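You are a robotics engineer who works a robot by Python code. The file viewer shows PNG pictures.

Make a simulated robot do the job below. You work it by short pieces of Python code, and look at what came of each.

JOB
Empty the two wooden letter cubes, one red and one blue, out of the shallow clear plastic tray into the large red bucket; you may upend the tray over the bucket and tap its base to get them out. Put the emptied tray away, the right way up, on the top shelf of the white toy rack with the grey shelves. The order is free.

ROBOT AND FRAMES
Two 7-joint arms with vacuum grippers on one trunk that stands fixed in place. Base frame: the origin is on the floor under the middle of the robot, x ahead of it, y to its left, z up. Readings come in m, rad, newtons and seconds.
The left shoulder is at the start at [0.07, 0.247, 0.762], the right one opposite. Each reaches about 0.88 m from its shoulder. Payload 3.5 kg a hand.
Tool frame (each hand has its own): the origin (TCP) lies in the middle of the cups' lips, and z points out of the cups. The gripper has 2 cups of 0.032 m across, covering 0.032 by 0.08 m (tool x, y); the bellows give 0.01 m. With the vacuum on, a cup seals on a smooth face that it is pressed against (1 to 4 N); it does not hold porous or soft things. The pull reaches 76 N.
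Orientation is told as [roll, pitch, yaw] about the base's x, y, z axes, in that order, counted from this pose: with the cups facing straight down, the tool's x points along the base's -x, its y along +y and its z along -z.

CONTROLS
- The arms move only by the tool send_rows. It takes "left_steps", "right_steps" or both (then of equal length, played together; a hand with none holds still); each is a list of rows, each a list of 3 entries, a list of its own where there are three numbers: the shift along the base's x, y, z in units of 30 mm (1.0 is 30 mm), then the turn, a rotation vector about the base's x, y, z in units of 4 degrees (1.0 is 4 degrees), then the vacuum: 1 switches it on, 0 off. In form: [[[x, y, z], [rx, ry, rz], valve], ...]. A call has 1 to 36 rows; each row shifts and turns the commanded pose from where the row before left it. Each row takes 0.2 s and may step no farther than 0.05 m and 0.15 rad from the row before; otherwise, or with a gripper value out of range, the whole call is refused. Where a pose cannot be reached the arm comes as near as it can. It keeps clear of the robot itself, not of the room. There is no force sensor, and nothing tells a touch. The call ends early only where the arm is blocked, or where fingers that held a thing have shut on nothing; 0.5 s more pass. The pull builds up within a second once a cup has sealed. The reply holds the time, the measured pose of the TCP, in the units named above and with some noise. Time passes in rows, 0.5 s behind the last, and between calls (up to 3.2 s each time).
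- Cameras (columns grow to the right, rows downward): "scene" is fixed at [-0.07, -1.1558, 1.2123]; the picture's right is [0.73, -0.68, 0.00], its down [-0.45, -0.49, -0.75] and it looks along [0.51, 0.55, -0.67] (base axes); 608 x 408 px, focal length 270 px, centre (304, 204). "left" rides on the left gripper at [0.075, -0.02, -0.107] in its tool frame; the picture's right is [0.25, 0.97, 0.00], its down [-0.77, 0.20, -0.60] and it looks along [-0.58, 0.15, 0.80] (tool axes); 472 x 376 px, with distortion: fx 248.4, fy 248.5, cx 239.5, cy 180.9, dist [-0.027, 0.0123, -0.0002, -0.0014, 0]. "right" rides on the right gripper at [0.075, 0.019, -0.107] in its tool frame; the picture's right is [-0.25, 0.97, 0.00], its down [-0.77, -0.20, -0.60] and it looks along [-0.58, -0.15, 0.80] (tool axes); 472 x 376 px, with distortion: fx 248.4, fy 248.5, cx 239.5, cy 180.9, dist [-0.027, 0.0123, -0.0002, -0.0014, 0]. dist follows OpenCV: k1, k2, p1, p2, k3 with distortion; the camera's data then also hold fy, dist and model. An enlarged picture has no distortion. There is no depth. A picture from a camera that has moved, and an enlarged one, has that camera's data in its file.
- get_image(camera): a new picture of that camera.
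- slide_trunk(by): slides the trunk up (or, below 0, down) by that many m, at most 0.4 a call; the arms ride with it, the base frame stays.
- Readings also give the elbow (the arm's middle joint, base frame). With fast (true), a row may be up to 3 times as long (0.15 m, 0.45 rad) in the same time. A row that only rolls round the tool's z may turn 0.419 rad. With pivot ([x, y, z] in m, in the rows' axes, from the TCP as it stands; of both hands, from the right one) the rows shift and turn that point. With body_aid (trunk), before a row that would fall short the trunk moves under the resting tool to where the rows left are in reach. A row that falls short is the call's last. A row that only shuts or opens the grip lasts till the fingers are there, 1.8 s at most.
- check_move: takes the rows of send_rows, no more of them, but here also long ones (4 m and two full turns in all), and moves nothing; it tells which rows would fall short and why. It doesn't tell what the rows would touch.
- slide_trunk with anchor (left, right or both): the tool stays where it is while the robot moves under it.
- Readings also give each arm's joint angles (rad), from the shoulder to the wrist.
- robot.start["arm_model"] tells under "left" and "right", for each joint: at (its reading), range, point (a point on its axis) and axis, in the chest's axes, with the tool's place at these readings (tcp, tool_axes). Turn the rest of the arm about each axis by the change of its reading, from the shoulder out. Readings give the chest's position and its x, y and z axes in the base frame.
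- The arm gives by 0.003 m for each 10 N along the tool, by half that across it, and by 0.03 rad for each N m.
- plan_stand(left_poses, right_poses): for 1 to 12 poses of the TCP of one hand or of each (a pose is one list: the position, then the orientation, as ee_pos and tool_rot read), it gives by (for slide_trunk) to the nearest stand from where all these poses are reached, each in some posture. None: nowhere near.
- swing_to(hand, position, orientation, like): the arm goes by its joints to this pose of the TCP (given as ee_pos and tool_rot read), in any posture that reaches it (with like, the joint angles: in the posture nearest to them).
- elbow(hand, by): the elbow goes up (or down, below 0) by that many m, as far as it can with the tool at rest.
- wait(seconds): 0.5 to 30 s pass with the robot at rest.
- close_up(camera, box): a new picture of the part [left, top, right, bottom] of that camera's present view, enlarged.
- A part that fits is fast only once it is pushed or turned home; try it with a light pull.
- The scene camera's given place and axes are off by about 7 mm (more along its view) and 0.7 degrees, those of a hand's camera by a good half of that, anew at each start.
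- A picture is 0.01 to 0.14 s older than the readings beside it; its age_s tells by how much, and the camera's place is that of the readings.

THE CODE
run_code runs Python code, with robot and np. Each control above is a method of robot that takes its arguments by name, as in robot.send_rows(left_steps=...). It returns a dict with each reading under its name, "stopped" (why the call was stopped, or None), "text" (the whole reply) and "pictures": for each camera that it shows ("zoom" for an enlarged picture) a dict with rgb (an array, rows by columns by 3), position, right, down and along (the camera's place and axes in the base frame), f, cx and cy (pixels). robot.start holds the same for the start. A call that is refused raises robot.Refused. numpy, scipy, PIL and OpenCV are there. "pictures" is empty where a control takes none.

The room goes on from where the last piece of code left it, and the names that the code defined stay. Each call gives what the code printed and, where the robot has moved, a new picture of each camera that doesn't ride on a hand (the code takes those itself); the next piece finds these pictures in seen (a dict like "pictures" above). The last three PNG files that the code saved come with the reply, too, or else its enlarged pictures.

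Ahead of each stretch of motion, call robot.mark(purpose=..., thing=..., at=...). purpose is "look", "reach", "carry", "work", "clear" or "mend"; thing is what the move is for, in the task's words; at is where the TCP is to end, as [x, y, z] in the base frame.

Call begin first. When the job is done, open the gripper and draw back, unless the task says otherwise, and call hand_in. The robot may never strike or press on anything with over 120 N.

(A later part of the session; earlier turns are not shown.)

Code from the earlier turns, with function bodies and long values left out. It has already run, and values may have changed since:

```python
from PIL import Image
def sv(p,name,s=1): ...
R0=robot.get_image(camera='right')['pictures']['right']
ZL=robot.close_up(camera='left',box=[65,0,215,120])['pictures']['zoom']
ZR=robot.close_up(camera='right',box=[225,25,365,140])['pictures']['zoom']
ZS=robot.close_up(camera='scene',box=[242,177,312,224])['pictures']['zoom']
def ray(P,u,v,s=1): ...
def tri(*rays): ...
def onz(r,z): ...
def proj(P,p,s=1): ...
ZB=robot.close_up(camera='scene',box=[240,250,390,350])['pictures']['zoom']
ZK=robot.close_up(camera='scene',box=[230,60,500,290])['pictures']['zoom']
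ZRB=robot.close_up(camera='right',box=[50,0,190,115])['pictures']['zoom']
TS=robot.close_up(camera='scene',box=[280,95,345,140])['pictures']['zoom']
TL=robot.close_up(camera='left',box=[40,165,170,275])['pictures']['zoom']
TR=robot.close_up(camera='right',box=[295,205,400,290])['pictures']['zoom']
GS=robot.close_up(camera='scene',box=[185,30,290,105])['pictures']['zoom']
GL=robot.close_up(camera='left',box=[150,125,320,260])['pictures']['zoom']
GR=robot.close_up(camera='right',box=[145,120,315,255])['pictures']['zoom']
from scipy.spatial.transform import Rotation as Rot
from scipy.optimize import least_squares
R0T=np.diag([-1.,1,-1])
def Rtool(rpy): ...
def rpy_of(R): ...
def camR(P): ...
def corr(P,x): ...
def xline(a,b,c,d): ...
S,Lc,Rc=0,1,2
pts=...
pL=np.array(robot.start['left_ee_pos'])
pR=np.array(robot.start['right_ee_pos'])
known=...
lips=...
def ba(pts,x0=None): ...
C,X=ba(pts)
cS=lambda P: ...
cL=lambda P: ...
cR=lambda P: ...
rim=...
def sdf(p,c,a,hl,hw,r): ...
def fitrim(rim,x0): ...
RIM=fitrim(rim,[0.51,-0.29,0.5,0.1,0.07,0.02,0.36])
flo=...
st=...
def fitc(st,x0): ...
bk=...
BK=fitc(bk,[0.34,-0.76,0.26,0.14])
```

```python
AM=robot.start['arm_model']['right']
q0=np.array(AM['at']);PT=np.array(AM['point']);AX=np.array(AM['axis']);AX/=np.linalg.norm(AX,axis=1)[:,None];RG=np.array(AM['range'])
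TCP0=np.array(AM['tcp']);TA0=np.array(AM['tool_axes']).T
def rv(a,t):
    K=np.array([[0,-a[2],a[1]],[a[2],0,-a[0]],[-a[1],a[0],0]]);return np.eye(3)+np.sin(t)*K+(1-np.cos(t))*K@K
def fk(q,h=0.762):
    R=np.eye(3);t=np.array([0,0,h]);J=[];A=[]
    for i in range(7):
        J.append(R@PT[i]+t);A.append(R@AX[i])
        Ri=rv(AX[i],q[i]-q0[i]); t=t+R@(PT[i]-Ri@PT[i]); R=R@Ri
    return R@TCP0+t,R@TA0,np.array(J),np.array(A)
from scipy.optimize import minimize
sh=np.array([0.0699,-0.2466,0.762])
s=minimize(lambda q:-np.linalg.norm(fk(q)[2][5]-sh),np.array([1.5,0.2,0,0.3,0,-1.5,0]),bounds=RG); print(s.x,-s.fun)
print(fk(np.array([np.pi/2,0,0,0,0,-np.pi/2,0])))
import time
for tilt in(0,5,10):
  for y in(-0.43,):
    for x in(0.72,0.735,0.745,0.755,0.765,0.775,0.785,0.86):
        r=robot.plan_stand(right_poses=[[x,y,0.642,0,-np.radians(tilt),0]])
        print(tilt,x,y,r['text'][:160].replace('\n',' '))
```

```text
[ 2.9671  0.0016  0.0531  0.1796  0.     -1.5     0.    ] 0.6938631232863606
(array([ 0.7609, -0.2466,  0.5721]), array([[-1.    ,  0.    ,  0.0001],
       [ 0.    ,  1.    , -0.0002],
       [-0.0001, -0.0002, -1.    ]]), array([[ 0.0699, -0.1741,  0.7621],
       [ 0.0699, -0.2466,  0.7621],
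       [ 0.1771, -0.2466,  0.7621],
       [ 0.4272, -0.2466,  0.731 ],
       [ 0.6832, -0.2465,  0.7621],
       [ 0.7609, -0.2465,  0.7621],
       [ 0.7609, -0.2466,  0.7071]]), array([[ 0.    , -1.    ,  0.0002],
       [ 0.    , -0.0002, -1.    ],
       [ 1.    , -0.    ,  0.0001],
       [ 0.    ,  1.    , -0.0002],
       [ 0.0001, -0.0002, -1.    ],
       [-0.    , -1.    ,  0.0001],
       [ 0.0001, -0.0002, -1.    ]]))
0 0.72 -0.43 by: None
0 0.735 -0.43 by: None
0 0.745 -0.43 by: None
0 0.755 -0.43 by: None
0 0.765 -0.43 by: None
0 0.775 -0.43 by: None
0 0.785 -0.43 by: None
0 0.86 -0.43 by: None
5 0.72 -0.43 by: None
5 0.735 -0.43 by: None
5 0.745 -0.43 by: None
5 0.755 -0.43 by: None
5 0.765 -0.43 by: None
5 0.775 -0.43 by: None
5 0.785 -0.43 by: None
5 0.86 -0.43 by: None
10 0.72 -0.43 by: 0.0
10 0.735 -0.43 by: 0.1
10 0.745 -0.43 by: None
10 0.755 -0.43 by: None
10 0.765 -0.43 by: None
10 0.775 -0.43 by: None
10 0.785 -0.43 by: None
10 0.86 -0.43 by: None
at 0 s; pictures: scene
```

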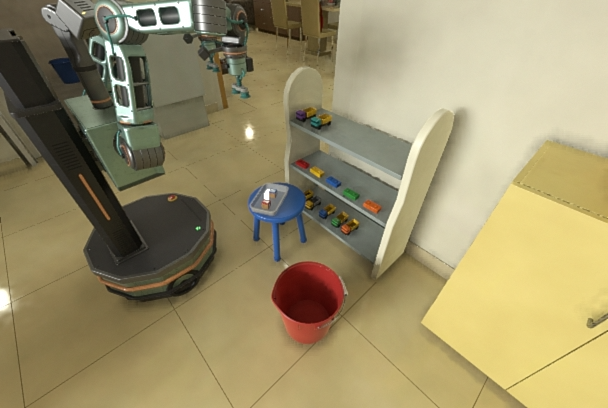

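```python
def rows_between(p0,Ra,p1,Rb,n,v):
    dp=(np.array(p1)-p0)/n/0.03; dr=np.degrees(Rot.from_matrix(Rb@Ra.T).as_rotvec())/n/4
    return [[dp.tolist(),dr.tolist(),v] for _ in range(n)]
Rs=Rtool(robot.start['right_tool_rot'])
rows=rows_between(pR,Rs,[0.68,-0.43,0.572],Rtool([0,0,0]),12,0)+rows_between(np.array([0.68,-0.43,0.572]),Rs,[0.76,-0.43,0.572],Rs,16,0)
r=robot.check_move(right_steps=rows); print(r.keys()); print(r['text'])
for tilt in(15,20,30,45,60,90):
    best=None
    for x in np.arange(0.72,0.95,0.01):
        r=robot.plan_stand(right_poses=[[float(x),-0.43,0.642,0,-np.radians(tilt),0]])
        if r['by'] is None: break
        best=(round(x,3),r['by'])
    print(tilt,best)
```

```text
dict_keys(['stopped', 'text', 'right hand would fall short', 'pictures'])
right hand would fall short: row 25, 26, 27, 28 (row 25: the arm is stretched; short by 0.007 m and 0.0 rad; no clear posture reaches the last pose from here; it does with the tool turned by [0.0, -0.524, 0.0] rad about the base axes; with body_aid the robot looks for a place from which the rows are in reach)
15 (np.float64(0.75), 0.1)
20 (np.float64(0.76), 0.0)
30 (np.float64(0.79), 0.0)
45 (np.float64(0.83), 0.0)
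60 (np.float64(0.86), 0.0)
90 (np.float64(0.89), -0.1)
at 0 s; pictures: scene
```

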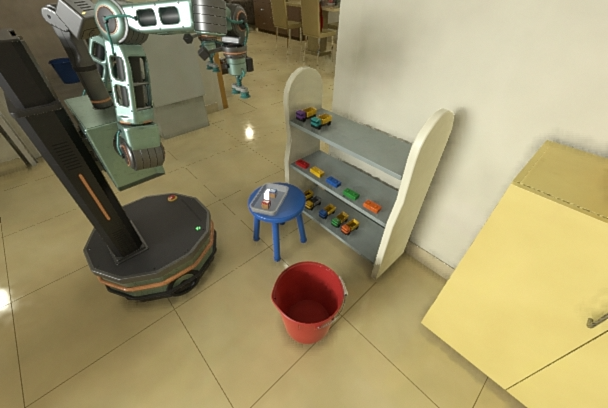

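```python
def ik(p,R,q,h,iters=60,mar=0.03,pull=0.0):
    q=q.copy()
    for it in range(iters):
        t,Rt,J,A=fk(q,h)
        e=np.r_[p-t,0.3*Rot.from_matrix(R@Rt.T).as_rotvec()]
        if np.linalg.norm(e)<2e-4 and (pull==0 or it>15): break
        Jm=np.r_[np.cross(A,t-J).T,0.3*A.T]
        free=np.ones(7,bool)
        for k in range(3):
            Jf=Jm*free; Ji=Jf.T@np.linalg.inv(Jf@Jf.T+1e-4*np.eye(6)); dq=Ji@e
            if pull:
                g=np.exp(-(q-RG[:,0])/0.2)-np.exp(-(RG[:,1]-q)/0.2)
                dq+=((np.eye(7)-Ji@Jf)@(pull*g*free))*free
            bad=((q+dq<RG[:,0]+mar)&(dq<0)&(q<=RG[:,0]+mar+1e-6))|((q+dq>RG[:,1]-mar)&(dq>0)&(q>=RG[:,1]-mar-1e-6))
            if not bad.any(): break
            free&=~bad
        m=np.abs(dq).max()
        if m>0.3: dq*=0.3/m
        q=np.clip(q+dq,RG[:,0]+mar,RG[:,1]-mar)
    return q,np.linalg.norm(e)
def Rz(a): return Rot.from_euler('z',a,degrees=True).as_matrix()
GU,GV=-0.048,0.039
TOOL_IN_TRAY=Rtool([0,0,-np.pi/2])
def pour_pose(lipw,alpha,beta,theta,lip=np.array([0.09,-0.055,0.03])):
    Rtray=Rz(alpha)@Rot.from_euler('y',theta,degrees=True).as_matrix()@Rz(-beta)
    return np.array(lipw)+Rtray@(np.array([GU,GV,0])-lip),Rtray@TOOL_IN_TRAY
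rng=np.random.default_rng(0)
t0=time.time()
for h in(0.51,):
  for beta in(-20,-45,-70):
    for alpha in(-30,-10,10,30,50,70,90,120):
        p,R=pour_pose([BK[0]-0.02*np.cos(np.radians(alpha)),BK[1]-0.02*np.sin(np.radians(alpha)),0.31],alpha,beta,135)
        best=None
        for k in range(8):
            q,e=ik(p,R,rng.uniform(RG[:,0],RG[:,1]),h,pull=0.1)
            if e<2e-3:
                m=np.minimum(q-RG[:,0],RG[:,1]-q).min()
                if best is None or m>best[0]: best=(round(m,2),q.round(2),fk(q,h)[2][3].round(2),fk(q,h)[2][5].round(2))
        print(h,beta,alpha,best)
print(time.time()-t0)
```

```text
0.51 -20 -30 None
0.51 -20 -10 None
0.51 -20 10 (np.float64(0.05), array([ 0.91,  0.51, -2.09,  0.61,  0.5 , -1.96, -1.13]), array([ 0.32, -0.44,  0.34]), array([ 0.53, -0.69,  0.31]))
0.51 -20 30 (np.float64(0.36), array([ 0.95,  0.25, -2.16,  1.  , -1.1 , -1.42,  0.58]), array([ 0.36, -0.36,  0.33]), array([ 0.5 , -0.62,  0.31]))
0.51 -20 50 None
0.51 -20 70 (np.float64(0.36), array([ 0.44,  0.01, -2.2 ,  1.81, -0.42, -0.61,  0.44]), array([ 0.24, -0.27,  0.2 ]), array([ 0.37, -0.56,  0.31]))
0.51 -20 90 (np.float64(0.32), array([ 0.92, -0.08, -1.34,  1.95,  0.81, -0.26,  0.4 ]), array([ 0.35, -0.25,  0.29]), array([ 0.3 , -0.56,  0.31]))
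0.51 -20 120 (np.float64(0.52), array([-0.06,  0.18, -1.99,  1.99, -0.01, -0.24,  1.4 ]), array([ 0.06, -0.34,  0.16]), array([ 0.2 , -0.61,  0.31]))
0.51 -45 -30 None
0.51 -45 -10 None
0.51 -45 10 None
0.51 -45 30 (np.float64(0.4), array([ 1.  ,  0.4 , -1.94,  0.72,  0.05, -1.61, -0.81]), array([ 0.34, -0.41,  0.35]), array([ 0.53, -0.69,  0.31]))
0.51 -45 50 (np.float64(0.43), array([ 1.04,  0.2 , -1.5 ,  1.04,  1.04, -1.06, -1.27]), array([ 0.36, -0.35,  0.33]), array([ 0.49, -0.62,  0.31]))
0.51 -45 70 (np.float64(0.41), array([ 0.69,  0.01, -2.04,  1.57, -0.1 , -0.77, -0.2 ]), array([ 0.31, -0.28,  0.24]), array([ 0.44, -0.58,  0.31]))
0.51 -45 90 (np.float64(0.35), array([ 1.16, -0.04, -1.16,  1.75,  1.11, -0.24, -0.36]), array([ 0.39, -0.26,  0.36]), array([ 0.37, -0.56,  0.31]))
0.51 -45 120 (np.float64(0.26), array([ 0.89,  0.03, -1.23,  1.95,  1.2 , -0.02,  0.42]), array([ 0.34, -0.29,  0.28]), array([ 0.26, -0.57,  0.31]))
0.51 -70 -30 None
0.51 -70 -10 None
0.51 -70 10 None
0.51 -70 30 None
0.51 -70 50 (np.float64(0.59), array([ 0.97,  0.4 , -1.98,  0.68, -0.09, -1.41, -0.87]), array([ 0.34, -0.41,  0.34]), array([ 0.53, -0.68,  0.29]))
0.51 -70 70 (np.float64(0.57), array([ 1.  ,  0.17, -1.53,  1.08,  0.85, -0.86, -1.3 ]), array([ 0.36, -0.34,  0.32]), array([ 0.49, -0.62,  0.29]))
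0.51 -70 90 (np.float64(0.41), array([ 1.09,  0.01, -1.29,  1.44,  1.05, -0.39, -0.98]), array([ 0.38, -0.28,  0.34]), array([ 0.43, -0.58,  0.29]))
0.51 -70 120 (np.float64(0.14), array([ 1.04, -0.01, -1.15,  1.79,  1.32, -0.01, -0.29]), array([ 0.37, -0.27,  0.32]), array([ 0.33, -0.55,  0.29]))
2.9549360275268555
at 0 s; pictures: none, as the robot has not moved
```

```python
TOOL_IN_TRAY=Rtool([0,0,np.pi/2])
for h in(0.51,0.6):
  for beta in(-20,-45,-70):
    for alpha in(140,160,180,200,220):
        p,R=pour_pose([BK[0]-0.02*np.cos(np.radians(alpha)),BK[1]-0.02*np.sin(np.radians(alpha)),0.31],alpha,beta,135)
        best=None
        for k in range(12):
            q,e=ik(p,R,rng.uniform(RG[:,0],RG[:,1]),h,pull=0.1)
            if e<2e-3:
                m=np.minimum(q-RG[:,0],RG[:,1]-q).min()
                if best is None or m>best[0]: best=(float(round(m,2)),q.round(2),fk(q,h)[2][3].round(2),fk(q,h)[2][5].round(2))
        print(h,beta,alpha,best)
A=robot.close_up(camera='scene',box=[0,0,400,320])['pictures']['zoom']; sv(A,'a.png',2)
```

```text
0.51 -20 140 (0.24, array([-0.74,  0.62, -2.32,  1.81, -0.77, -0.32, -0.99]), array([-0.1 , -0.47,  0.29]), array([ 0.15, -0.66,  0.31]))
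0.51 -20 160 (0.18, array([ 0.23,  0.54, -1.36,  1.43,  1.29, -0.39, -1.6 ]), array([ 0.13, -0.46,  0.22]), array([ 0.13, -0.73,  0.31]))
0.51 -20 180 (0.25, array([ 2.56,  2.32,  0.93,  1.21, -0.56, -1.06, -0.28]), array([-0.04, -0.53,  0.31]), array([ 0.13, -0.81,  0.31]))
0.51 -20 200 (0.13, array([ 0.04,  1.04, -2.43,  0.5 , -0.82, -1.7 ,  0.34]), array([ 0.1 , -0.57,  0.35]), array([ 0.16, -0.87,  0.31]))
0.51 -20 220 None
0.51 -45 140 (0.22, array([ 2.31,  2.34,  0.55,  1.93, -1.12, -0.14, -1.53]), array([-0.09, -0.51,  0.33]), array([ 0.2 , -0.61,  0.31]))
0.51 -45 160 (0.69, array([-0.14,  0.32, -1.76,  1.82,  0.57, -0.53, -1.69]), array([ 0.03, -0.39,  0.18]), array([ 0.15, -0.66,  0.31]))
0.51 -45 180 (0.59, array([-0.19,  0.53, -1.67,  1.52,  0.87, -0.83, -1.61]), array([ 0.02, -0.45,  0.22]), array([ 0.13, -0.73,  0.31]))
0.51 -45 200 (0.23, array([-0.35,  0.88, -1.78,  1.  ,  1.23, -1.29, -1.83]), array([ 0.01, -0.54,  0.32]), array([ 0.13, -0.81,  0.31]))
0.51 -45 220 (0.21, array([-0.21,  0.99, -2.21,  0.75, -0.23, -1.79, -0.37]), array([ 0.05, -0.56,  0.34]), array([ 0.16, -0.87,  0.31]))
0.51 -70 140 (0.26, array([ 0.37,  0.  , -1.69,  1.96,  0.8 , -0.23, -2.74]), array([ 0.2 , -0.28,  0.18]), array([ 0.25, -0.57,  0.29]))
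0.51 -70 160 (0.38, array([-0.42,  0.35, -2.19,  1.95, -0.06, -0.52, -2.02]), array([-0.05, -0.39,  0.2 ]), array([ 0.19, -0.61,  0.29]))
0.51 -70 180 (0.54, array([-0.1 ,  0.34, -1.68,  1.74,  0.93, -0.73, -2.08]), array([ 0.04, -0.4 ,  0.19]), array([ 0.15, -0.67,  0.29]))
0.51 -70 200 (0.57, array([-0.35,  0.57, -1.78,  1.46,  0.89, -1.15, -1.92]), array([-0.02, -0.47,  0.24]), array([ 0.13, -0.74,  0.29]))
0.51 -70 220 (0.38, array([-0.46,  0.76, -2.09,  1.18, -0.2 , -1.63, -0.89]), array([-0.02, -0.51,  0.29]), array([ 0.13, -0.81,  0.29]))
0.6 -20 140 (0.38, array([ 0.26,  0.25, -1.37,  1.56,  1.09, -0.44, -1.9 ]), array([ 0.15, -0.36,  0.27]), array([ 0.15, -0.66,  0.31]))
0.6 -20 160 (0.54, array([-0.09,  0.46, -1.64,  1.3 ,  0.93, -0.8 , -1.61]), array([ 0.04, -0.43,  0.29]), array([ 0.13, -0.73,  0.31]))
0.6 -20 180 (0.41, array([-0.39,  0.73, -2.16,  1.03, -0.06, -1.3 , -0.72]), array([-0.01, -0.5 ,  0.36]), array([ 0.13, -0.81,  0.31]))
0.6 -20 200 None
0.6 -20 220 None
0.6 -45 140 (0.47, array([ 0.18,  0.07, -1.62,  1.76,  0.8 , -0.47, -2.27]), array([ 0.14, -0.3 ,  0.25]), array([ 0.2 , -0.61,  0.31]))
0.6 -45 160 (0.3, array([ 0.11,  0.28, -1.49,  1.54,  1.17, -0.58, -2.13]), array([ 0.11, -0.37,  0.27]), array([ 0.15, -0.66,  0.31]))
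0.6 -45 180 (0.37, array([-0.52,  0.56, -2.19,  1.4 , -0.21, -1.13, -1.12]), array([-0.06, -0.46,  0.34]), array([ 0.13, -0.73,  0.31]))
0.6 -45 200 (0.44, array([-0.44,  0.82, -2.1 ,  0.94,  0.64, -1.57, -1.54]), array([-0.01, -0.53,  0.39]), array([ 0.13, -0.81,  0.31]))
0.6 -45 220 None
0.6 -70 140 (0.39, array([-0.06,  0.06, -2.12,  1.79,  0.2 , -0.57, -2.61]), array([ 0.07, -0.3 ,  0.24]), array([ 0.25, -0.57,  0.29]))
0.6 -70 160 (0.41, array([ 0.11,  0.11, -1.64,  1.68,  1.04, -0.59, -2.59]), array([ 0.11, -0.32,  0.25]), array([ 0.19, -0.61,  0.29]))
0.6 -70 180 (0.58, array([-0.36,  0.34, -1.99,  1.58,  0.52, -1.02, -2.08]), array([-0.03, -0.39,  0.29]), array([ 0.15, -0.67,  0.29]))
0.6 -70 200 (0.26, array([-0.42,  0.67, -1.98,  1.12,  1.21, -1.42, -2.46]), array([-0.02, -0.49,  0.36]), array([ 0.13, -0.74,  0.29]))
0.6 -70 220 (0.16, array([-0.44,  0.8 , -2.25,  0.93,  0.17, -1.85, -1.39]), array([-0.01, -0.52,  0.38]), array([ 0.13, -0.81,  0.29]))
at 0 s; pictures: a.png
```

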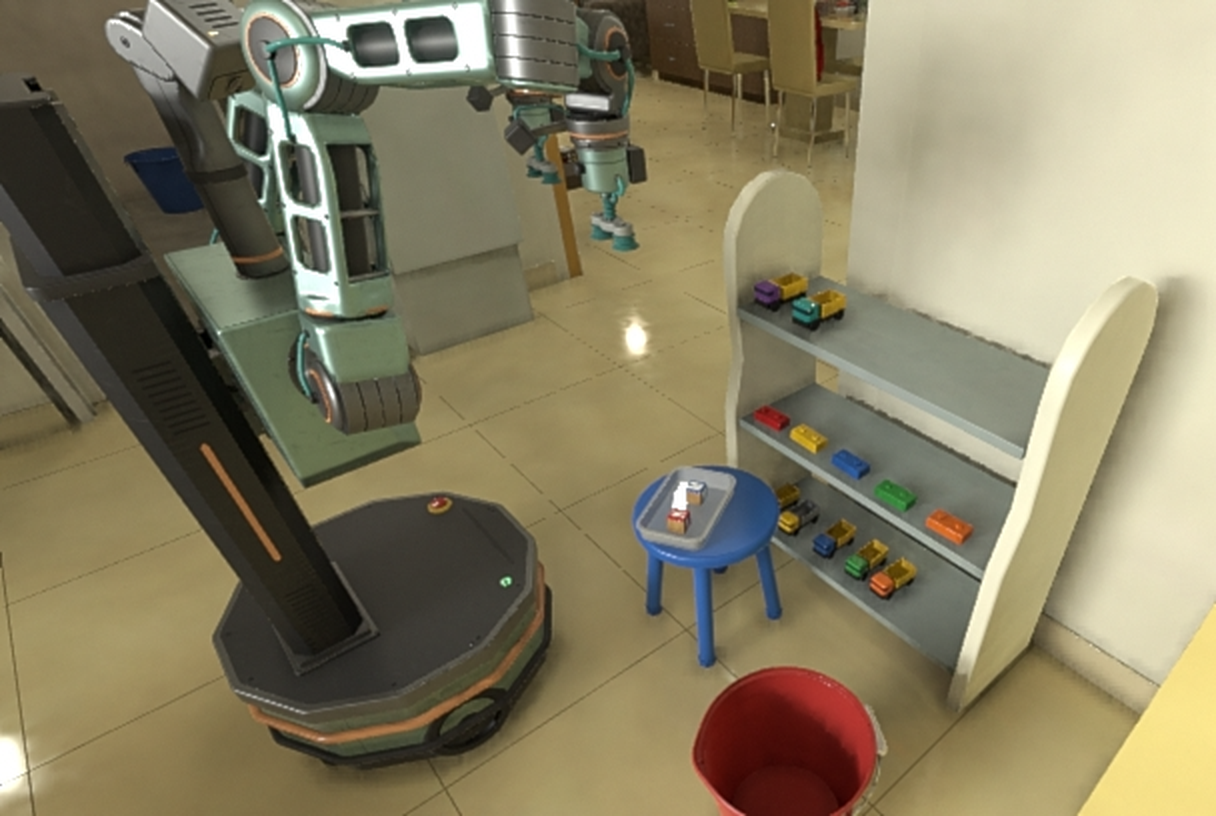

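```python
TY=30.5+180
Rtr=Rz(TY); pG=np.array([RIM[0],RIM[1],0.326])+Rtr@np.array([GU,GV,0]); RGr=Rtr@TOOL_IN_TRAY
print(pG,np.degrees(rpy_of(RGr)))
def rows_from(poses,p0,Ra,v):
    rows=[]
    for i,(p,R) in enumerate(poses):
        rows+=rows_between(p0,Ra,p,R,1,v if np.isscalar(v) else v[i]); p0,Ra=np.array(p),R
    return rows
def lipw(alpha,z=0.31): return np.array([BK[0]-0.02*np.cos(np.radians(alpha)),BK[1]-0.02*np.sin(np.radians(alpha)),z])
t0=time.time()
for h in(0.52,0.6):
  for beta in(-34,-55,-75):
    for alpha in(150,170,190,210):
        poses=[(pG+[0,0,0.1],RGr),(pG,RGr),(pG+[0,0,0.05],RGr)]+[pour_pose(lipw(alpha,0.32+0.04*(th==0)),alpha,beta,th) for th in(0,20,40,60,80,90,100,110,120,130,140,150)]
        poses=[(p+[0,0,0.762-h],R) for p,R in poses]
        r=robot.check_move(right_steps=rows_from(poses,pR,Rs,0)); print(h,beta,alpha,r['text'][28:260])
print(time.time()-t0)
```

```text
[ 0.5732 -0.304   0.326 ] [  0.    0.  -59.5]
0.52 -34 150  row 4, 5, 10, 11, 12, 13, 14, 15 (row 4: the arm is stretched; short by 0.075 m and 0.052 rad; another posture of the arm reaches the last pose; with body_aid the robot looks for a place from which the rows are in reach)
0.52 -34 170  row 4, 10, 11, 12, 13, 14, 15 (row 4: the arm is stretched; short by 0.024 m and 0.0 rad; another posture of the arm reaches the last pose; with body_aid the robot looks for a place from which the rows are in reach)
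0.52 -34 190  row 9, 10, 11, 12, 13, 14, 15 (row 9: joint 1, 5 at its end (1 is at the shoulder); short by 0.022 m and 0.122 rad; another posture of the arm reaches the last pose; with body_aid the robot looks for a place from which the rows are
0.52 -34 210  row 8, 9, 10, 11, 12, 13, 14, 15 (row 8: joint 1, 5 at its end (1 is at the shoulder); short by 0.022 m and 0.122 rad; another posture of the arm reaches the last pose; with body_aid the robot looks for a place from which the rows 
0.52 -55 150  row 4, 10, 11, 12, 13, 14, 15 (row 4: the arm is stretched; short by 0.029 m and 0.0 rad; another posture of the arm reaches the last pose; with body_aid the robot looks for a place from which the rows are in reach)
0.52 -55 170  row 10, 11, 12, 13, 14, 15 (row 10: joint 1, 5 at its end (1 is at the shoulder); short by 0.024 m and 0.14 rad; another posture of the arm reaches the last pose; with body_aid the robot looks for a place from which the rows are in
0.52 -55 190  row 9, 10, 11, 12, 13, 14, 15 (row 9: joint 1, 5 at its end (1 is at the shoulder); short by 0.024 m and 0.14 rad; another posture of the arm reaches the last pose; with body_aid the robot looks for a place from which the rows are 
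0.52 -55 210  row 8, 9, 10, 11, 12, 13, 14, 15 (row 8: joint 1, 5 at its end (1 is at the shoulder); short by 0.028 m and 0.175 rad; another posture of the arm reaches the last pose; with body_aid the robot looks for a place from which the rows 
0.52 -75 150  row 10, 11, 12, 13, 14, 15 (row 10: joint 1, 5 at its end (1 is at the shoulder); short by 0.004 m and 0.035 rad; another posture of the arm reaches the last pose; with body_aid the robot looks for a place from which the rows are i
0.52 -75 170  row 10, 11, 12, 13, 14, 15 (row 10: joint 1, 5 at its end (1 is at the shoulder); short by 0.02 m and 0.157 rad; another posture of the arm reaches the last pose; with body_aid the robot looks for a place from which the rows are in
0.52 -75 190  row 9, 10, 11, 12, 13, 14, 15 (row 9: joint 1, 5 at its end (1 is at the shoulder); short by 0.02 m and 0.157 rad; another posture of the arm reaches the last pose; with body_aid the robot looks for a place from which the rows are 
0.52 -75 210  row 8, 9, 10, 11, 12, 13, 14, 15 (row 8: joint 1, 5 at its end (1 is at the shoulder); short by 0.025 m and 0.192 rad; another posture of the arm reaches the last pose; with body_aid the robot looks for a place from which the rows 
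0.6 -34 150  row 4, 5 (row 4: the arm is stretched; short by 0.081 m and 0.052 rad; another posture of the arm reaches the last pose; with body_aid the robot looks for a place from which the rows are in reach)
0.6 -34 170  row 4, 5, 10, 11, 12, 13, 14, 15 (row 4: the arm is stretched; short by 0.032 m and 0.0 rad; another posture of the arm reaches the last pose; with body_aid the robot looks for a place from which the rows are in reach)
0.6 -34 190  row 9, 10, 11, 12, 13, 14, 15 (row 9: joint 1, 5 at its end (1 is at the shoulder); short by 0.013 m and 0.07 rad; another posture of the arm reaches the last pose; with body_aid the robot looks for a place from which the rows are 
0.6 -34 210  row 8, 9, 10, 11, 12, 13, 14, 15 (row 8: joint 1, 5 at its end (1 is at the shoulder); short by 0.005 m and 0.035 rad; the last pose is in reach with the trunk moved by -0.2 m; with body_aid the robot looks for a place from which t
0.6 -55 150  row 4, 5 (row 4: the arm is stretched; short by 0.034 m and 0.0 rad; another posture of the arm reaches the last pose; with body_aid the robot looks for a place from which the rows are in reach)
0.6 -55 170  row 10, 11, 12, 13, 14, 15 (row 10: joint 1, 5 at its end (1 is at the shoulder); short by 0.022 m and 0.14 rad; another posture of the arm reaches the last pose; with body_aid the robot looks for a place from which the rows are in
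0.6 -55 190  row 9, 10, 11, 12, 13, 14, 15 (row 9: joint 1, 5 at its end (1 is at the shoulder); short by 0.015 m and 0.087 rad; another posture of the arm reaches the last pose; with body_aid the robot looks for a place from which the rows are
0.6 -55 210  row 8, 9, 10, 11, 12, 13, 14, 15 (row 8: joint 1, 5 at its end (1 is at the shoulder); short by 0.015 m and 0.087 rad; another posture of the arm reaches the last pose; with body_aid the robot looks for a place from which the rows 
0.6 -75 150  row 10, 11, 12, 13, 14, 15 (row 10: joint 1, 5 at its end (1 is at the shoulder); short by 0.005 m and 0.035 rad; another posture of the arm reaches the last pose; with body_aid the robot looks for a place from which the rows are i
0.6 -75 170  row 10, 11, 12, 13, 14, 15 (row 10: joint 1, 5 at its end (1 is at the shoulder); short by 0.018 m and 0.122 rad; another posture of the arm reaches the last pose; with body_aid the robot looks for a place from which the rows are i
0.6 -75 190  row 9, 10, 11, 12, 13, 14, 15 (row 9: joint 1, 5 at its end (1 is at the shoulder); short by 0.013 m and 0.087 rad; another posture of the arm reaches the last pose; with body_aid the robot looks for a place from which the rows are
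0.6 -75 210  row 8, 9, 10, 11, 12, 13, 14, 15 (row 8: joint 1, 5 at its end (1 is at the shoulder); short by 0.012 m and 0.087 rad; another posture of the arm reaches the last pose; with body_aid the robot looks for a place from which the rows 
7.676513671875
at 0 s; pictures: scene
```

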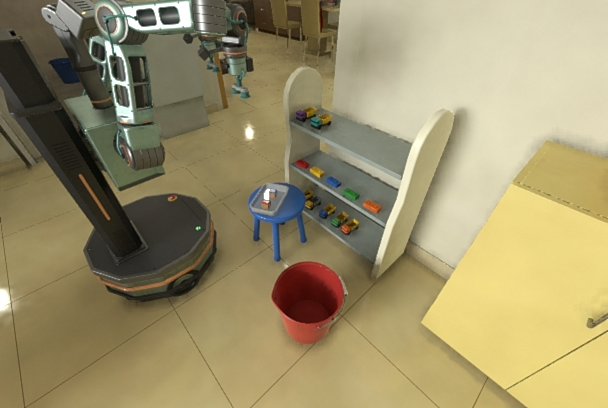

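```python
for h in(0.70,0.762,0.83):
  for beta in(-34,-55,-75):
    for alpha in(130,150,170,190):
        poses=[(pG+[0,0,0.1],RGr),(pG,RGr),(pG+[0,0,0.05],RGr)]+[pour_pose(lipw(alpha,0.32+0.06*max(0,1-th/80)),alpha,beta,th) for th in(20,40,60,80,90,100,110,120,130,140,150)]
        d=[np.linalg.norm(p-0.19*R[:,2]-[0.07,-0.247,h]) for p,R in poses]
        poses=[(p+[0,0,0.762-h],R) for p,R in poses]
        r=robot.check_move(right_steps=rows_from(poses,pR,Rs,0)); print(h,beta,alpha,np.round(d,2)[[3,4,5,6,8,10,12]],r['text'][28:140])
```

```text
0.7 -34 130 [0.71 0.64 0.57 0.51 0.49 0.5  0.55]  row 4, 14 (row 4: the arm is stretched; short by 0.032 m and 0.035 rad; another posture of the arm reaches the 
0.7 -34 150 [0.7  0.63 0.57 0.53 0.51 0.53 0.58]  row 4, 14 (row 4: the arm is stretched; short by 0.008 m and 0.0 rad; another posture of the arm reaches the la
0.7 -34 170 [0.68 0.62 0.58 0.56 0.56 0.58 0.63]  row 9, 10, 11, 12, 13, 14 (row 9: joint 1, 5 at its end (1 is at the shoulder); short by 0.014 m and 0.087 rad;
0.7 -34 190 [0.64 0.61 0.59 0.59 0.61 0.64 0.68]  row 14 (row 14: joint 1 at its end (1 is at the shoulder); short by 0.029 m and 0.175 rad; the last pose is in 
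0.7 -55 130 [0.7  0.62 0.55 0.5  0.48 0.5  0.55]  row 14 (row 14: joint 2, 5 at its end (1 is at the shoulder); short by 0.029 m and 0.175 rad; another posture o
0.7 -55 150 [0.67 0.6  0.54 0.5  0.49 0.51 0.56]  row 9, 10, 11, 12, 13, 14 (row 9: joint 1, 5 at its end (1 is at the shoulder); short by 0.006 m and 0.035 rad;
0.7 -55 170 [0.63 0.57 0.53 0.51 0.51 0.54 0.59]  row 9, 10, 11, 12, 13, 14 (row 9: joint 1, 5 at its end (1 is at the shoulder); short by 0.016 m and 0.105 rad;
0.7 -55 190 [0.59 0.55 0.54 0.54 0.56 0.59 0.64]  row 8, 9, 10, 11, 12, 13, 14 (row 8: joint 1, 5 at its end (1 is at the shoulder); short by 0.006 m and 0.035 r
0.7 -75 130 [0.67 0.6  0.54 0.51 0.5  0.52 0.57]  row 11, 12, 13, 14 (row 11: joint 6 at its end (1 is at the shoulder); short by 0.011 m and 0.087 rad; another 
0.7 -75 150 [0.63 0.56 0.51 0.48 0.48 0.51 0.56]  row 10, 11, 12, 13, 14 (row 10: joint 6 at its end (1 is at the shoulder); short by 0.01 m and 0.07 rad; anothe
0.7 -75 170 [0.58 0.53 0.49 0.48 0.49 0.53 0.58]  row 9, 10, 11, 12, 13, 14 (row 9: joint 1, 5 at its end (1 is at the shoulder); short by 0.012 m and 0.087 rad;
0.7 -75 190 [0.53 0.51 0.49 0.5  0.53 0.57 0.61]  row 8, 9, 10, 11, 12, 13, 14 (row 8: joint 1, 5 at its end (1 is at the shoulder); short by 0.005 m and 0.035 r
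0.762 -34 130 [0.73 0.65 0.58 0.54 0.52 0.54 0.59]  row 4, 5, 13, 14 (row 4: the arm is stretched; short by 0.055 m and 0.087 rad; another posture of the arm reach
0.762 -34 150 [0.71 0.65 0.59 0.55 0.54 0.57 0.62]  row 4, 13, 14 (row 4: the arm is stretched; short by 0.034 m and 0.035 rad; another posture of the arm reaches 
0.762 -34 170 [0.69 0.64 0.6  0.58 0.59 0.62 0.67]  row 5, 6, 7, 8, 9, 10, 11, 12, 13, 14 (row 5: joint 4 at its end (1 is at the shoulder); short by 0.012 m and 0
0.762 -34 190 [0.66 0.62 0.61 0.61 0.63 0.67 0.72]  row 9, 10, 11, 12, 13, 14 (row 9: joint 3, 5 at its end (1 is at the shoulder); short by 0.009 m and 0.052 rad;
0.762 -55 130 [0.71 0.64 0.57 0.53 0.52 0.54 0.59]  row 4, 11, 12, 13, 14 (row 4: the arm is stretched; short by 0.03 m and 0.035 rad; another posture of the arm r
0.762 -55 150 [0.68 0.61 0.56 0.53 0.52 0.55 0.6 ]  row 10, 11, 12, 13, 14 (row 10: joint 6 at its end (1 is at the shoulder); short by 0.011 m and 0.07 rad; anoth
0.762 -55 170 [0.64 0.59 0.55 0.54 0.55 0.58 0.63]  row 9, 10, 11, 12, 13, 14 (row 9: joint 5 at its end (1 is at the shoulder); short by 0.024 m and 0.157 rad; an
0.762 -55 190 [0.6  0.57 0.56 0.56 0.59 0.63 0.68]  row 14 (row 14: joint 1 at its end (1 is at the shoulder); short by 0.025 m and 0.157 rad; the last pose is in 
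0.762 -75 130 [0.68 0.62 0.56 0.54 0.53 0.56 0.62]  row 11, 12, 13, 14 (row 11: joint 6 at its end (1 is at the shoulder); short by 0.009 m and 0.07 rad; another p
0.762 -75 150 [0.64 0.58 0.54 0.52 0.52 0.55 0.61]  row 10, 11, 12, 13, 14 (row 10: joint 6 at its end (1 is at the shoulder); short by 0.009 m and 0.07 rad; anoth
0.762 -75 170 [0.6  0.55 0.52 0.52 0.53 0.57 0.62]  row 11, 12, 13, 14 (row 11: joint 3, 5 at its end (1 is at the shoulder); short by 0.023 m and 0.175 rad; anoth
0.762 -75 190 [0.55 0.53 0.52 0.54 0.56 0.61 0.66]  row 12, 13, 14 (row 12: joint 2 at its end (1 is at the shoulder); short by 0.01 m and 0.07 rad; another postur
0.83 -34 130 [0.75 0.67 0.61 0.57 0.56 0.59 0.65]  row 4, 5, 11, 12, 13, 14 (row 4: the arm is stretched; short by 0.091 m and 0.14 rad; another posture of the ar
0.83 -34 150 [0.73 0.67 0.62 0.59 0.59 0.62 0.67]  row 4, 5, 11, 12, 13, 14 (row 4: the arm is stretched; short by 0.07 m and 0.07 rad; the last pose is in reach 
0.83 -34 170 [0.71 0.66 0.62 0.61 0.62 0.66 0.71]  row 4, 10, 11, 12, 13, 14 (row 4: the arm is stretched; short by 0.025 m and 0.017 rad; the last pose is in rea
0.83 -34 190 [0.68 0.65 0.63 0.64 0.67 0.71 0.77]  row 11, 12, 13, 14 (row 11: the arm is stretched; short by 0.023 m and 0.14 rad; the last pose is in reach with
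0.83 -55 130 [0.73 0.66 0.6  0.57 0.56 0.59 0.65]  row 4, 5, 11, 12, 13, 14 (row 4: the arm is stretched; short by 0.067 m and 0.07 rad; another posture of the ar
0.83 -55 150 [0.7  0.64 0.59 0.56 0.56 0.6  0.66]  row 4, 11, 12, 13, 14 (row 4: the arm is stretched; short by 0.02 m and 0.017 rad; another posture of the arm r
0.83 -55 170 [0.67 0.62 0.58 0.57 0.59 0.63 0.68]  row 11, 12, 13, 14 (row 11: joint 3, 5 at its end (1 is at the shoulder); short by 0.029 m and 0.175 rad; the l
0.83 -55 190 [0.63 0.6  0.59 0.6  0.63 0.67 0.73]  row 9, 10, 11, 12, 13, 14 (row 9: joint 3, 5 at its end (1 is at the shoulder); short by 0.003 m and 0.017 rad;
0.83 -75 130 [0.71 0.64 0.6  0.58 0.58 0.62 0.67]  row 4, 12, 13, 14 (row 4: the arm is stretched; short by 0.023 m and 0.017 rad; the last pose is in reach with 
0.83 -75 150 [0.67 0.61 0.57 0.56 0.57 0.61 0.66]  row 11, 12, 13, 14 (row 11: joint 6 at its end (1 is at the shoulder); short by 0.023 m and 0.175 rad; the last
0.83 -75 170 [0.62 0.58 0.55 0.56 0.58 0.62 0.68]  row 11, 12, 13, 14 (row 11: joint 3, 5 at its end (1 is at the shoulder); short by 0.019 m and 0.14 rad; the la
0.83 -75 190 [0.58 0.56 0.55 0.58 0.61 0.66 0.71]  row 10, 11, 12, 13, 14 (row 10: joint 3, 5 at its end (1 is at the shoulder); short by 0.018 m and 0.14 rad; th
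at 0 s; pictures: scene
```

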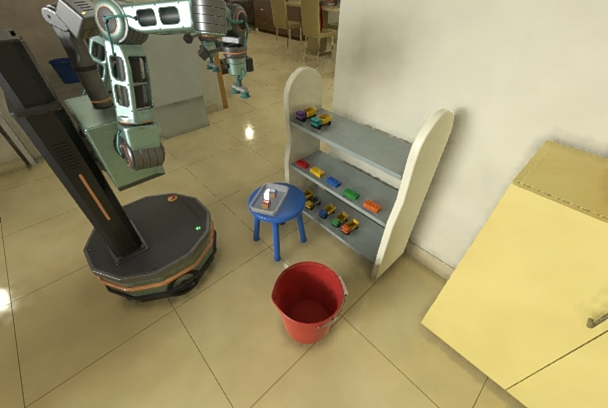

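```python
import re
TY=30.5; TOOL_IN_TRAY=Rtool([0,0,-np.pi/2])
Rtr=Rz(TY); pG=np.array([RIM[0],RIM[1],0.326])+Rtr@np.array([GU,GV,0]); RGr=Rtr@TOOL_IN_TRAY
print(pG,np.degrees(rpy_of(RGr)))
ths=(40,60,80,90,100,110,120,130,140,150)
for h in(0.58,0.66,0.762):
  for beta in(-20,-45,-70):
    for alpha in(30,50,70,90,110):
        poses=[(pG+[0,0,0.1],RGr),(pG,RGr),(pG+[0,0,0.05],RGr)]+[pour_pose(lipw(alpha,0.32+0.06*max(0,1-th/80)),alpha,beta,th) for th in ths]
        d=[np.linalg.norm(p-0.19*R[:,2]-[0.07,-0.247,h]) for p,R in poses]
        poses=[(p+[0,0,0.762-h],R) for p,R in poses]
        r=robot.check_move(right_steps=rows_from(poses,pR,Rs,0)); print(h,beta,alpha,np.round(d,2)[[3,4,5,7,9,11]],r['text'][28:110])
```

```text
[ 0.4509 -0.2856  0.326 ] [  0.    0.  -59.5]
0.58 -20 30 [0.54 0.54 0.55 0.57 0.6  0.63]  row 1, 13 (row 1: the arm would meet the robot's body; short by 0.258 m and 0.75 
0.58 -20 50 [0.56 0.53 0.51 0.52 0.53 0.57]  row 1 (row 1: the arm would meet the robot's body; short by 0.258 m and 0.75 rad;
0.58 -20 70 [0.58 0.53 0.49 0.47 0.48 0.51]  row 1 (row 1: the arm would meet the robot's body; short by 0.258 m and 0.75 rad;
0.58 -20 90 [0.6  0.53 0.47 0.44 0.44 0.47]  row 1 (row 1: the arm would meet the robot's body; short by 0.258 m and 0.75 rad;
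0.58 -20 110 [0.62 0.54 0.47 0.43 0.43 0.46]  row 1, 9, 10, 11, 12, 13 (row 1: the arm would meet the robot's body; short by 0.
0.58 -45 30 [0.62 0.61 0.62 0.64 0.67 0.7 ]  row 1, 12, 13 (row 1: the arm would meet the robot's body; short by 0.258 m and 0
0.58 -45 50 [0.63 0.6  0.58 0.58 0.6  0.63]  row 1 (row 1: the arm would meet the robot's body; short by 0.258 m and 0.75 rad;
0.58 -45 70 [0.63 0.58 0.54 0.53 0.54 0.57]  row 1 (row 1: the arm would meet the robot's body; short by 0.258 m and 0.75 rad;
0.58 -45 90 [0.63 0.57 0.51 0.48 0.48 0.51]  row 1 (row 1: the arm would meet the robot's body; short by 0.258 m and 0.75 rad;
0.58 -45 110 [0.63 0.55 0.48 0.44 0.44 0.47]  row 1 (row 1: the arm would meet the robot's body; short by 0.258 m and 0.75 rad;
0.58 -70 30 [0.68 0.68 0.69 0.71 0.73 0.76]  row 1, 7, 8, 9, 10, 11, 12, 13 (row 1: the arm would meet the robot's body; short
0.58 -70 50 [0.68 0.66 0.65 0.66 0.67 0.7 ]  row 1, 12, 13 (row 1: the arm would meet the robot's body; short by 0.258 m and 0
0.58 -70 70 [0.67 0.63 0.6  0.59 0.61 0.64]  row 1 (row 1: the arm would meet the robot's body; short by 0.258 m and 0.75 rad;
0.58 -70 90 [0.65 0.59 0.55 0.53 0.54 0.57]  row 1 (row 1: the arm would meet the robot's body; short by 0.258 m and 0.75 rad;
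0.58 -70 110 [0.62 0.56 0.5  0.48 0.48 0.52]  row 1 (row 1: the arm would meet the robot's body; short by 0.258 m and 0.75 rad;
0.66 -20 30 [0.55 0.55 0.57 0.59 0.63 0.67]  row 1, 12, 13 (row 1: the arm would meet the robot's body; short by 0.332 m and 0
0.66 -20 50 [0.57 0.54 0.53 0.54 0.57 0.61]  row 1 (row 1: the arm would meet the robot's body; short by 0.332 m and 0.803 rad
0.66 -20 70 [0.59 0.54 0.5  0.5  0.52 0.56]  row 1 (row 1: the arm would meet the robot's body; short by 0.332 m and 0.803 rad
0.66 -20 90 [0.61 0.54 0.49 0.47 0.48 0.53]  row 1 (row 1: the arm would meet the robot's body; short by 0.332 m and 0.803 rad
0.66 -20 110 [0.62 0.55 0.49 0.46 0.47 0.52]  row 1 (row 1: the arm would meet the robot's body; short by 0.332 m and 0.803 rad
0.66 -45 30 [0.62 0.62 0.64 0.66 0.69 0.73]  row 1, 10, 11, 12, 13 (row 1: the arm would meet the robot's body; short by 0.332
0.66 -45 50 [0.63 0.61 0.6  0.61 0.63 0.67]  row 1, 13 (row 1: the arm would meet the robot's body; short by 0.332 m and 0.803
0.66 -45 70 [0.64 0.59 0.56 0.55 0.57 0.61]  row 1 (row 1: the arm would meet the robot's body; short by 0.332 m and 0.803 rad
0.66 -45 90 [0.64 0.57 0.53 0.5  0.52 0.56]  row 1 (row 1: the arm would meet the robot's body; short by 0.332 m and 0.803 rad
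0.66 -45 110 [0.63 0.56 0.5  0.47 0.48 0.52]  row 1 (row 1: the arm would meet the robot's body; short by 0.332 m and 0.803 rad
0.66 -70 30 [0.69 0.69 0.71 0.73 0.76 0.79]  row 1, 6, 7, 8, 9, 10, 11, 12, 13 (row 1: the arm would meet the robot's body; sh
0.66 -70 50 [0.69 0.67 0.67 0.68 0.7  0.74]  row 1, 10, 11, 12, 13 (row 1: the arm would meet the robot's body; short by 0.332
0.66 -70 70 [0.68 0.64 0.62 0.62 0.64 0.68]  row 1, 13 (row 1: the arm would meet the robot's body; short by 0.332 m and 0.803
0.66 -70 90 [0.66 0.61 0.57 0.56 0.58 0.62]  row 1 (row 1: the arm would meet the robot's body; short by 0.332 m and 0.803 rad
0.66 -70 110 [0.63 0.57 0.52 0.51 0.52 0.57]  row 1 (row 1: the arm would meet the robot's body; short by 0.332 m and 0.803 rad
0.762 -20 30 [0.58 0.58 0.6  0.64 0.68 0.73]  row 1, 10, 11, 12, 13 (row 1: the arm would meet the robot's body; short by 0.43 
0.762 -20 50 [0.59 0.57 0.57 0.59 0.63 0.68]  row 1, 12, 13 (row 1: the arm would meet the robot's body; short by 0.43 m and 0.
0.762 -20 70 [0.61 0.57 0.54 0.55 0.58 0.63]  row 1, 13 (row 1: the arm would meet the robot's body; short by 0.43 m and 0.838 
0.762 -20 90 [0.63 0.57 0.53 0.52 0.55 0.6 ]  row 1 (row 1: the arm would meet the robot's body; short by 0.43 m and 0.838 rad;
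0.762 -20 110 [0.65 0.58 0.53 0.52 0.54 0.59]  row 1 (row 1: the arm would meet the robot's body; short by 0.43 m and 0.838 rad;
0.762 -45 30 [0.64 0.65 0.67 0.7  0.74 0.79]  row 1, 8, 9, 10, 11, 12, 13 (row 1: the arm would meet the robot's body; short by
0.762 -45 50 [0.65 0.63 0.63 0.65 0.68 0.73]  row 1, 11, 12, 13 (row 1: the arm would meet the robot's body; short by 0.43 m an
0.762 -45 70 [0.66 0.62 0.6  0.6  0.63 0.67]  row 1, 13 (row 1: the arm would meet the robot's body; short by 0.43 m and 0.838 
0.762 -45 90 [0.66 0.6  0.56 0.55 0.58 0.63]  row 1, 13 (row 1: the arm would meet the robot's body; short by 0.43 m and 0.838 
0.762 -45 110 [0.66 0.59 0.54 0.52 0.55 0.6 ]  row 1 (row 1: the arm would meet the robot's body; short by 0.43 m and 0.838 rad;
0.762 -70 30 [0.71 0.72 0.74 0.77 0.81 0.84]  row 1, 4, 5, 6, 7, 8, 9, 10, 11, 12, 13 (row 1: the arm would meet the robot's bo
0.762 -70 50 [0.71 0.7  0.7  0.72 0.75 0.79]  row 1, 4, 5, 6, 7, 8, 9, 10, 11, 12, 13 (row 1: the arm would meet the robot's bo
0.762 -70 70 [0.7  0.67 0.66 0.67 0.69 0.74]  row 1, 4, 11, 12, 13 (row 1: the arm would meet the robot's body; short by 0.43 m
0.762 -70 90 [0.68 0.63 0.61 0.61 0.64 0.69]  row 1, 13 (row 1: the arm would meet the robot's body; short by 0.43 m and 0.838 
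0.762 -70 110 [0.65 0.6  0.57 0.56 0.59 0.64]  row 1, 13 (row 1: the arm would meet the robot's body; short by 0.43 m and 0.838
at 0 s; pictures: scene
```

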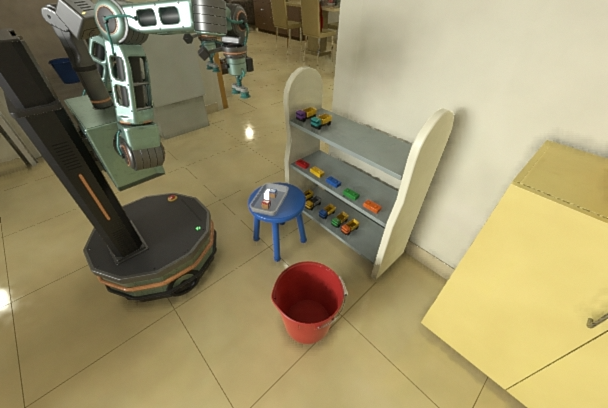

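```python
from scipy.special import comb
def bez(P):
    P=np.array(P,float);n=len(P)-1
    return lambda s:sum(comb(n,i)*s**i*(1-s)**(n-i)*P[i] for i in range(n+1))
def slerp(Ra,Rb):
    w=Rot.from_matrix(Rb@Ra.T).as_rotvec(); return lambda s:Rot.from_rotvec(w*s).as_matrix()@Ra
def sample(f,vmax=0.04,wmax=0.12,ramp=2.5,N=400):
    ss=np.linspace(0,1,N);PP=[f(s) for s in ss]
    c=np.r_[0,np.cumsum([max(np.linalg.norm(b[0]-a[0])/vmax,Rot.from_matrix(b[1]@a[1].T).magnitude()/wmax) for a,b in zip(PP,PP[1:])])]
    n=1
    while True:
        k=np.arange(n)+0.5; w=np.minimum(1,np.minimum(k,n-k)/ramp)
        if w.sum()>=c[-1]: break
        n+=1
    return [f(s) for s in np.interp(np.cumsum(w)/w.sum()*c[-1],c,ss)]
cmd=[pR.copy(),Rs.copy()]
def show(r):
    print('t',r['time_s'],'stopped',r['stopped'],'\n pos',r['right_ee_pos'],'rpy',np.degrees(r['right_tool_rot']).round(2),'cmd',cmd[0],np.degrees(rpy_of(cmd[1])).round(2),'\n q',r['right_joint angles'],'elbow',r['right_elbow'],'chest',r['chest position'])
    ex={k:v for k,v in r.items() if k not in robot.start}
    if ex: print(ex)
def go(poses,v):
    rows=rows_from(poses,cmd[0],cmd[1],v)
    r=robot.send_rows(right_steps=rows); cmd[0],cmd[1]=np.array(poses[-1][0]),poses[-1][1]; show(r); return r
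def chk(poses,v=0): 
    r=robot.check_move(right_steps=rows_from(poses,cmd[0],cmd[1],v)); print(len(poses),r['text']); return r
pH=pG+[0,0,0.14]
for c1,c2 in(([0.42,-0.44,0.75],pH+[0,-0.02,0.12]),([0.40,-0.44,0.70],pH+[0,-0.05,0.10]),([0.46,-0.44,0.75],pH+[0,-0.05,0.10])):
    b=bez([pR,c1,c2,pH]); sl=slerp(Rs,RGr)
    app=sample(lambda s:(b(s),sl(s)),vmax=0.045)
    for al,be in((90,-35),(80,-35)):
        pp=[pour_pose(lipw(al,0.315+0.06*max(0,1-th/80)),al,be,th) for th in (30,60,90,110,130,140,145,120,90,60,30)]
        chk(app+[(pG,RGr),(pG+[0,0,0.05],RGr)]+pp+[(np.array([0.5,-0.5,0.58]),Rtool([0,0,-0.6])),(np.array([0.6,-0.41,0.6]),Rtool([0,0,-np.pi/2])),(np.array([0.742,-0.405,0.572]),Rtool([0,0,-np.pi/2]))])
```

```text
30 right hand would fall short: row 18 (row 18: the arm is stretched; short by 0.067 m and 0.489 rad; another posture of the arm reaches the last pose; with body_aid the robot looks for a place from which the rows are in reach)
30 every row is in reach
30 right hand would fall short: row 18 (row 18: the arm is stretched; short by 0.067 m and 0.489 rad; another posture of the arm reaches the last pose; with body_aid the robot looks for a place from which the rows are in reach)
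30 every row is in reach
30 right hand would fall short: row 18 (row 18: the arm is stretched; short by 0.067 m and 0.489 rad; another posture of the arm reaches the last pose; with body_aid the robot looks for a place from which the rows are in reach)
30 every row is in reach
at 0 s; pictures: scene
```

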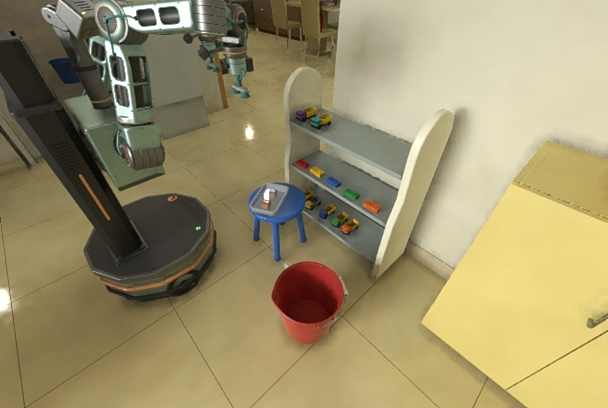

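```python
b=bez([pR,[0.42,-0.44,0.75],pH+[0,-0.02,0.12],pH]); sl=slerp(Rs,RGr)
app=sample(lambda s:(b(s),sl(s)),vmax=0.045)
robot.mark(purpose='reach',thing='shallow clear plastic tray',at=pG.tolist())
r1=go(app,0)
R1=robot.get_image(camera='right')['pictures']['right']; sv(R1,'r1.png',2)
rr=robot.close_up(camera='right',box=[150,0,390,190]); Z2=rr['pictures']['zoom']; sv(Z2,'z2.png',2)
print(rr['text'])
```

```text
t 3.3 stopped None 
 pos [0.45, -0.2865, 0.4678] rpy [ -0.23   0.11 -59.3 ] cmd [ 0.4509 -0.2856  0.466 ] [  0.    0.  -59.5] 
 q [2.264, -0.155, -0.302, 2.1, -0.335, -0.194, 1.019] elbow [0.3626, -0.1996, 0.9647] chest [0.0003, 0.0003, 0.7623]
{"right joints allow a turn about the tool's z of": [2.094, -2.443]}
1.94 times; it has an f, cx and cy of its own
at 3 s; pictures: scene, r1.png, z2.png
```

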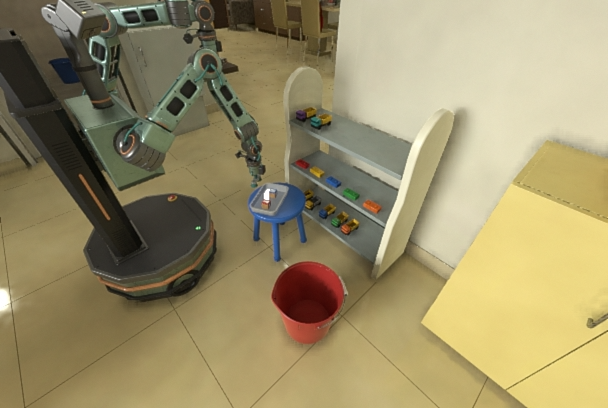

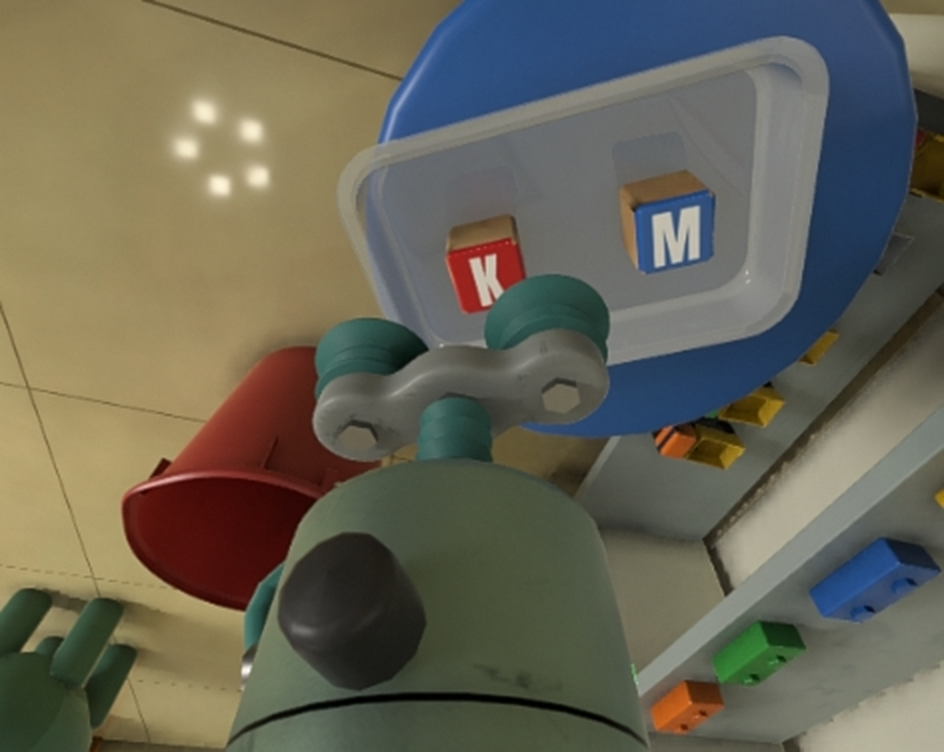

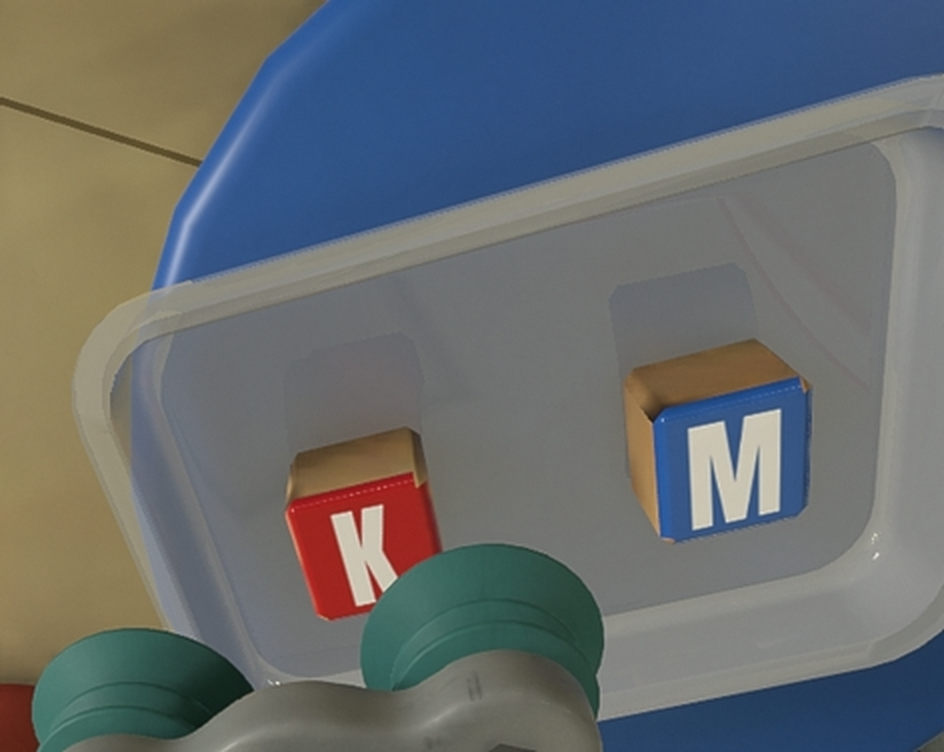

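```python
from PIL import ImageDraw
Z3=robot.close_up(camera='right',box=[160,0,425,200])['pictures']['zoom']
Z4=robot.close_up(camera='right',box=[165,45,305,157])['pictures']['zoom']
S1=robot.close_up(camera='scene',box=[232,165,322,225])['pictures']['zoom']
print(Z2['position'],Z3['position'],Z4['position'],Z2['along'],Z4['along'])
def rrect(c,a,hl,hw,r,z,n=8):
    out=[]
    for k,(su,sv_) in enumerate([(1,1),(-1,1),(-1,-1),(1,-1)]):
        for t in np.linspace(k*np.pi/2,(k+1)*np.pi/2,n): out.append([su*(hl-r)+r*np.cos(t),sv_*(hw-r)+r*np.sin(t),0])
    out.append(out[0]); return Rot.from_euler('z',a).apply(out)+[c[0],c[1],z]
def circ(c,r): t=np.linspace(0,2*np.pi,40); return np.array(c)+np.stack([r*np.cos(t),r*np.sin(t),0*t],1)
def ov(P,curves,name,s=2):
    im=Image.fromarray(np.asarray(P['rgb']).astype(np.uint8)); im=im.resize((im.width*s,im.height*s),Image.LANCZOS); d=ImageDraw.Draw(im)
    for cv,col in curves: d.line([tuple(x) for x in proj(P,cv,s)],fill=col,width=1)
    im.save(name)
cur=np.array(r1['right_ee_pos']);Rcur=Rtool(r1['right_tool_rot'])
cv=[(rrect(RIM[:2],*RIM[2:7]),'yellow'),(rrect(RIM[:2],RIM[2],0.091,0.058,0.018,0.326),'cyan')]
for n in('red','blue'):
    for z in(0.36,0.326): cv.append((rrect(X[n],RIM[2],0.017,0.017,0.001,z),'lime'))
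for s_ in(1,-1): cv+= [(circ(pG+s_*0.024*RGr[:,1],0.016),'magenta'),(circ(cur+s_*0.024*Rcur[:,1],0.016),'white')]
ov(cR(Z3),cv,'o3.png');ov(cR(Z4),cv,'o4.png');ov(cS(S1),cv,'os.png')
print('green toy feet',onz(ray(cR(R1),105,605,2),0),onz(ray(cR(R1),30,595,2),0))
```

```text
[ 0.4299 -0.2131  0.5747] [ 0.4299 -0.2131  0.5747] [ 0.4299 -0.2131  0.5747] [ 0.1642 -0.5806 -0.7975] [ 0.1642 -0.5806 -0.7975]
green toy feet [-0.0846 -1.5406  0.    ] [-0.24   -1.5374  0.    ]
at 3 s; pictures: o3.png, o4.png, os.png
```

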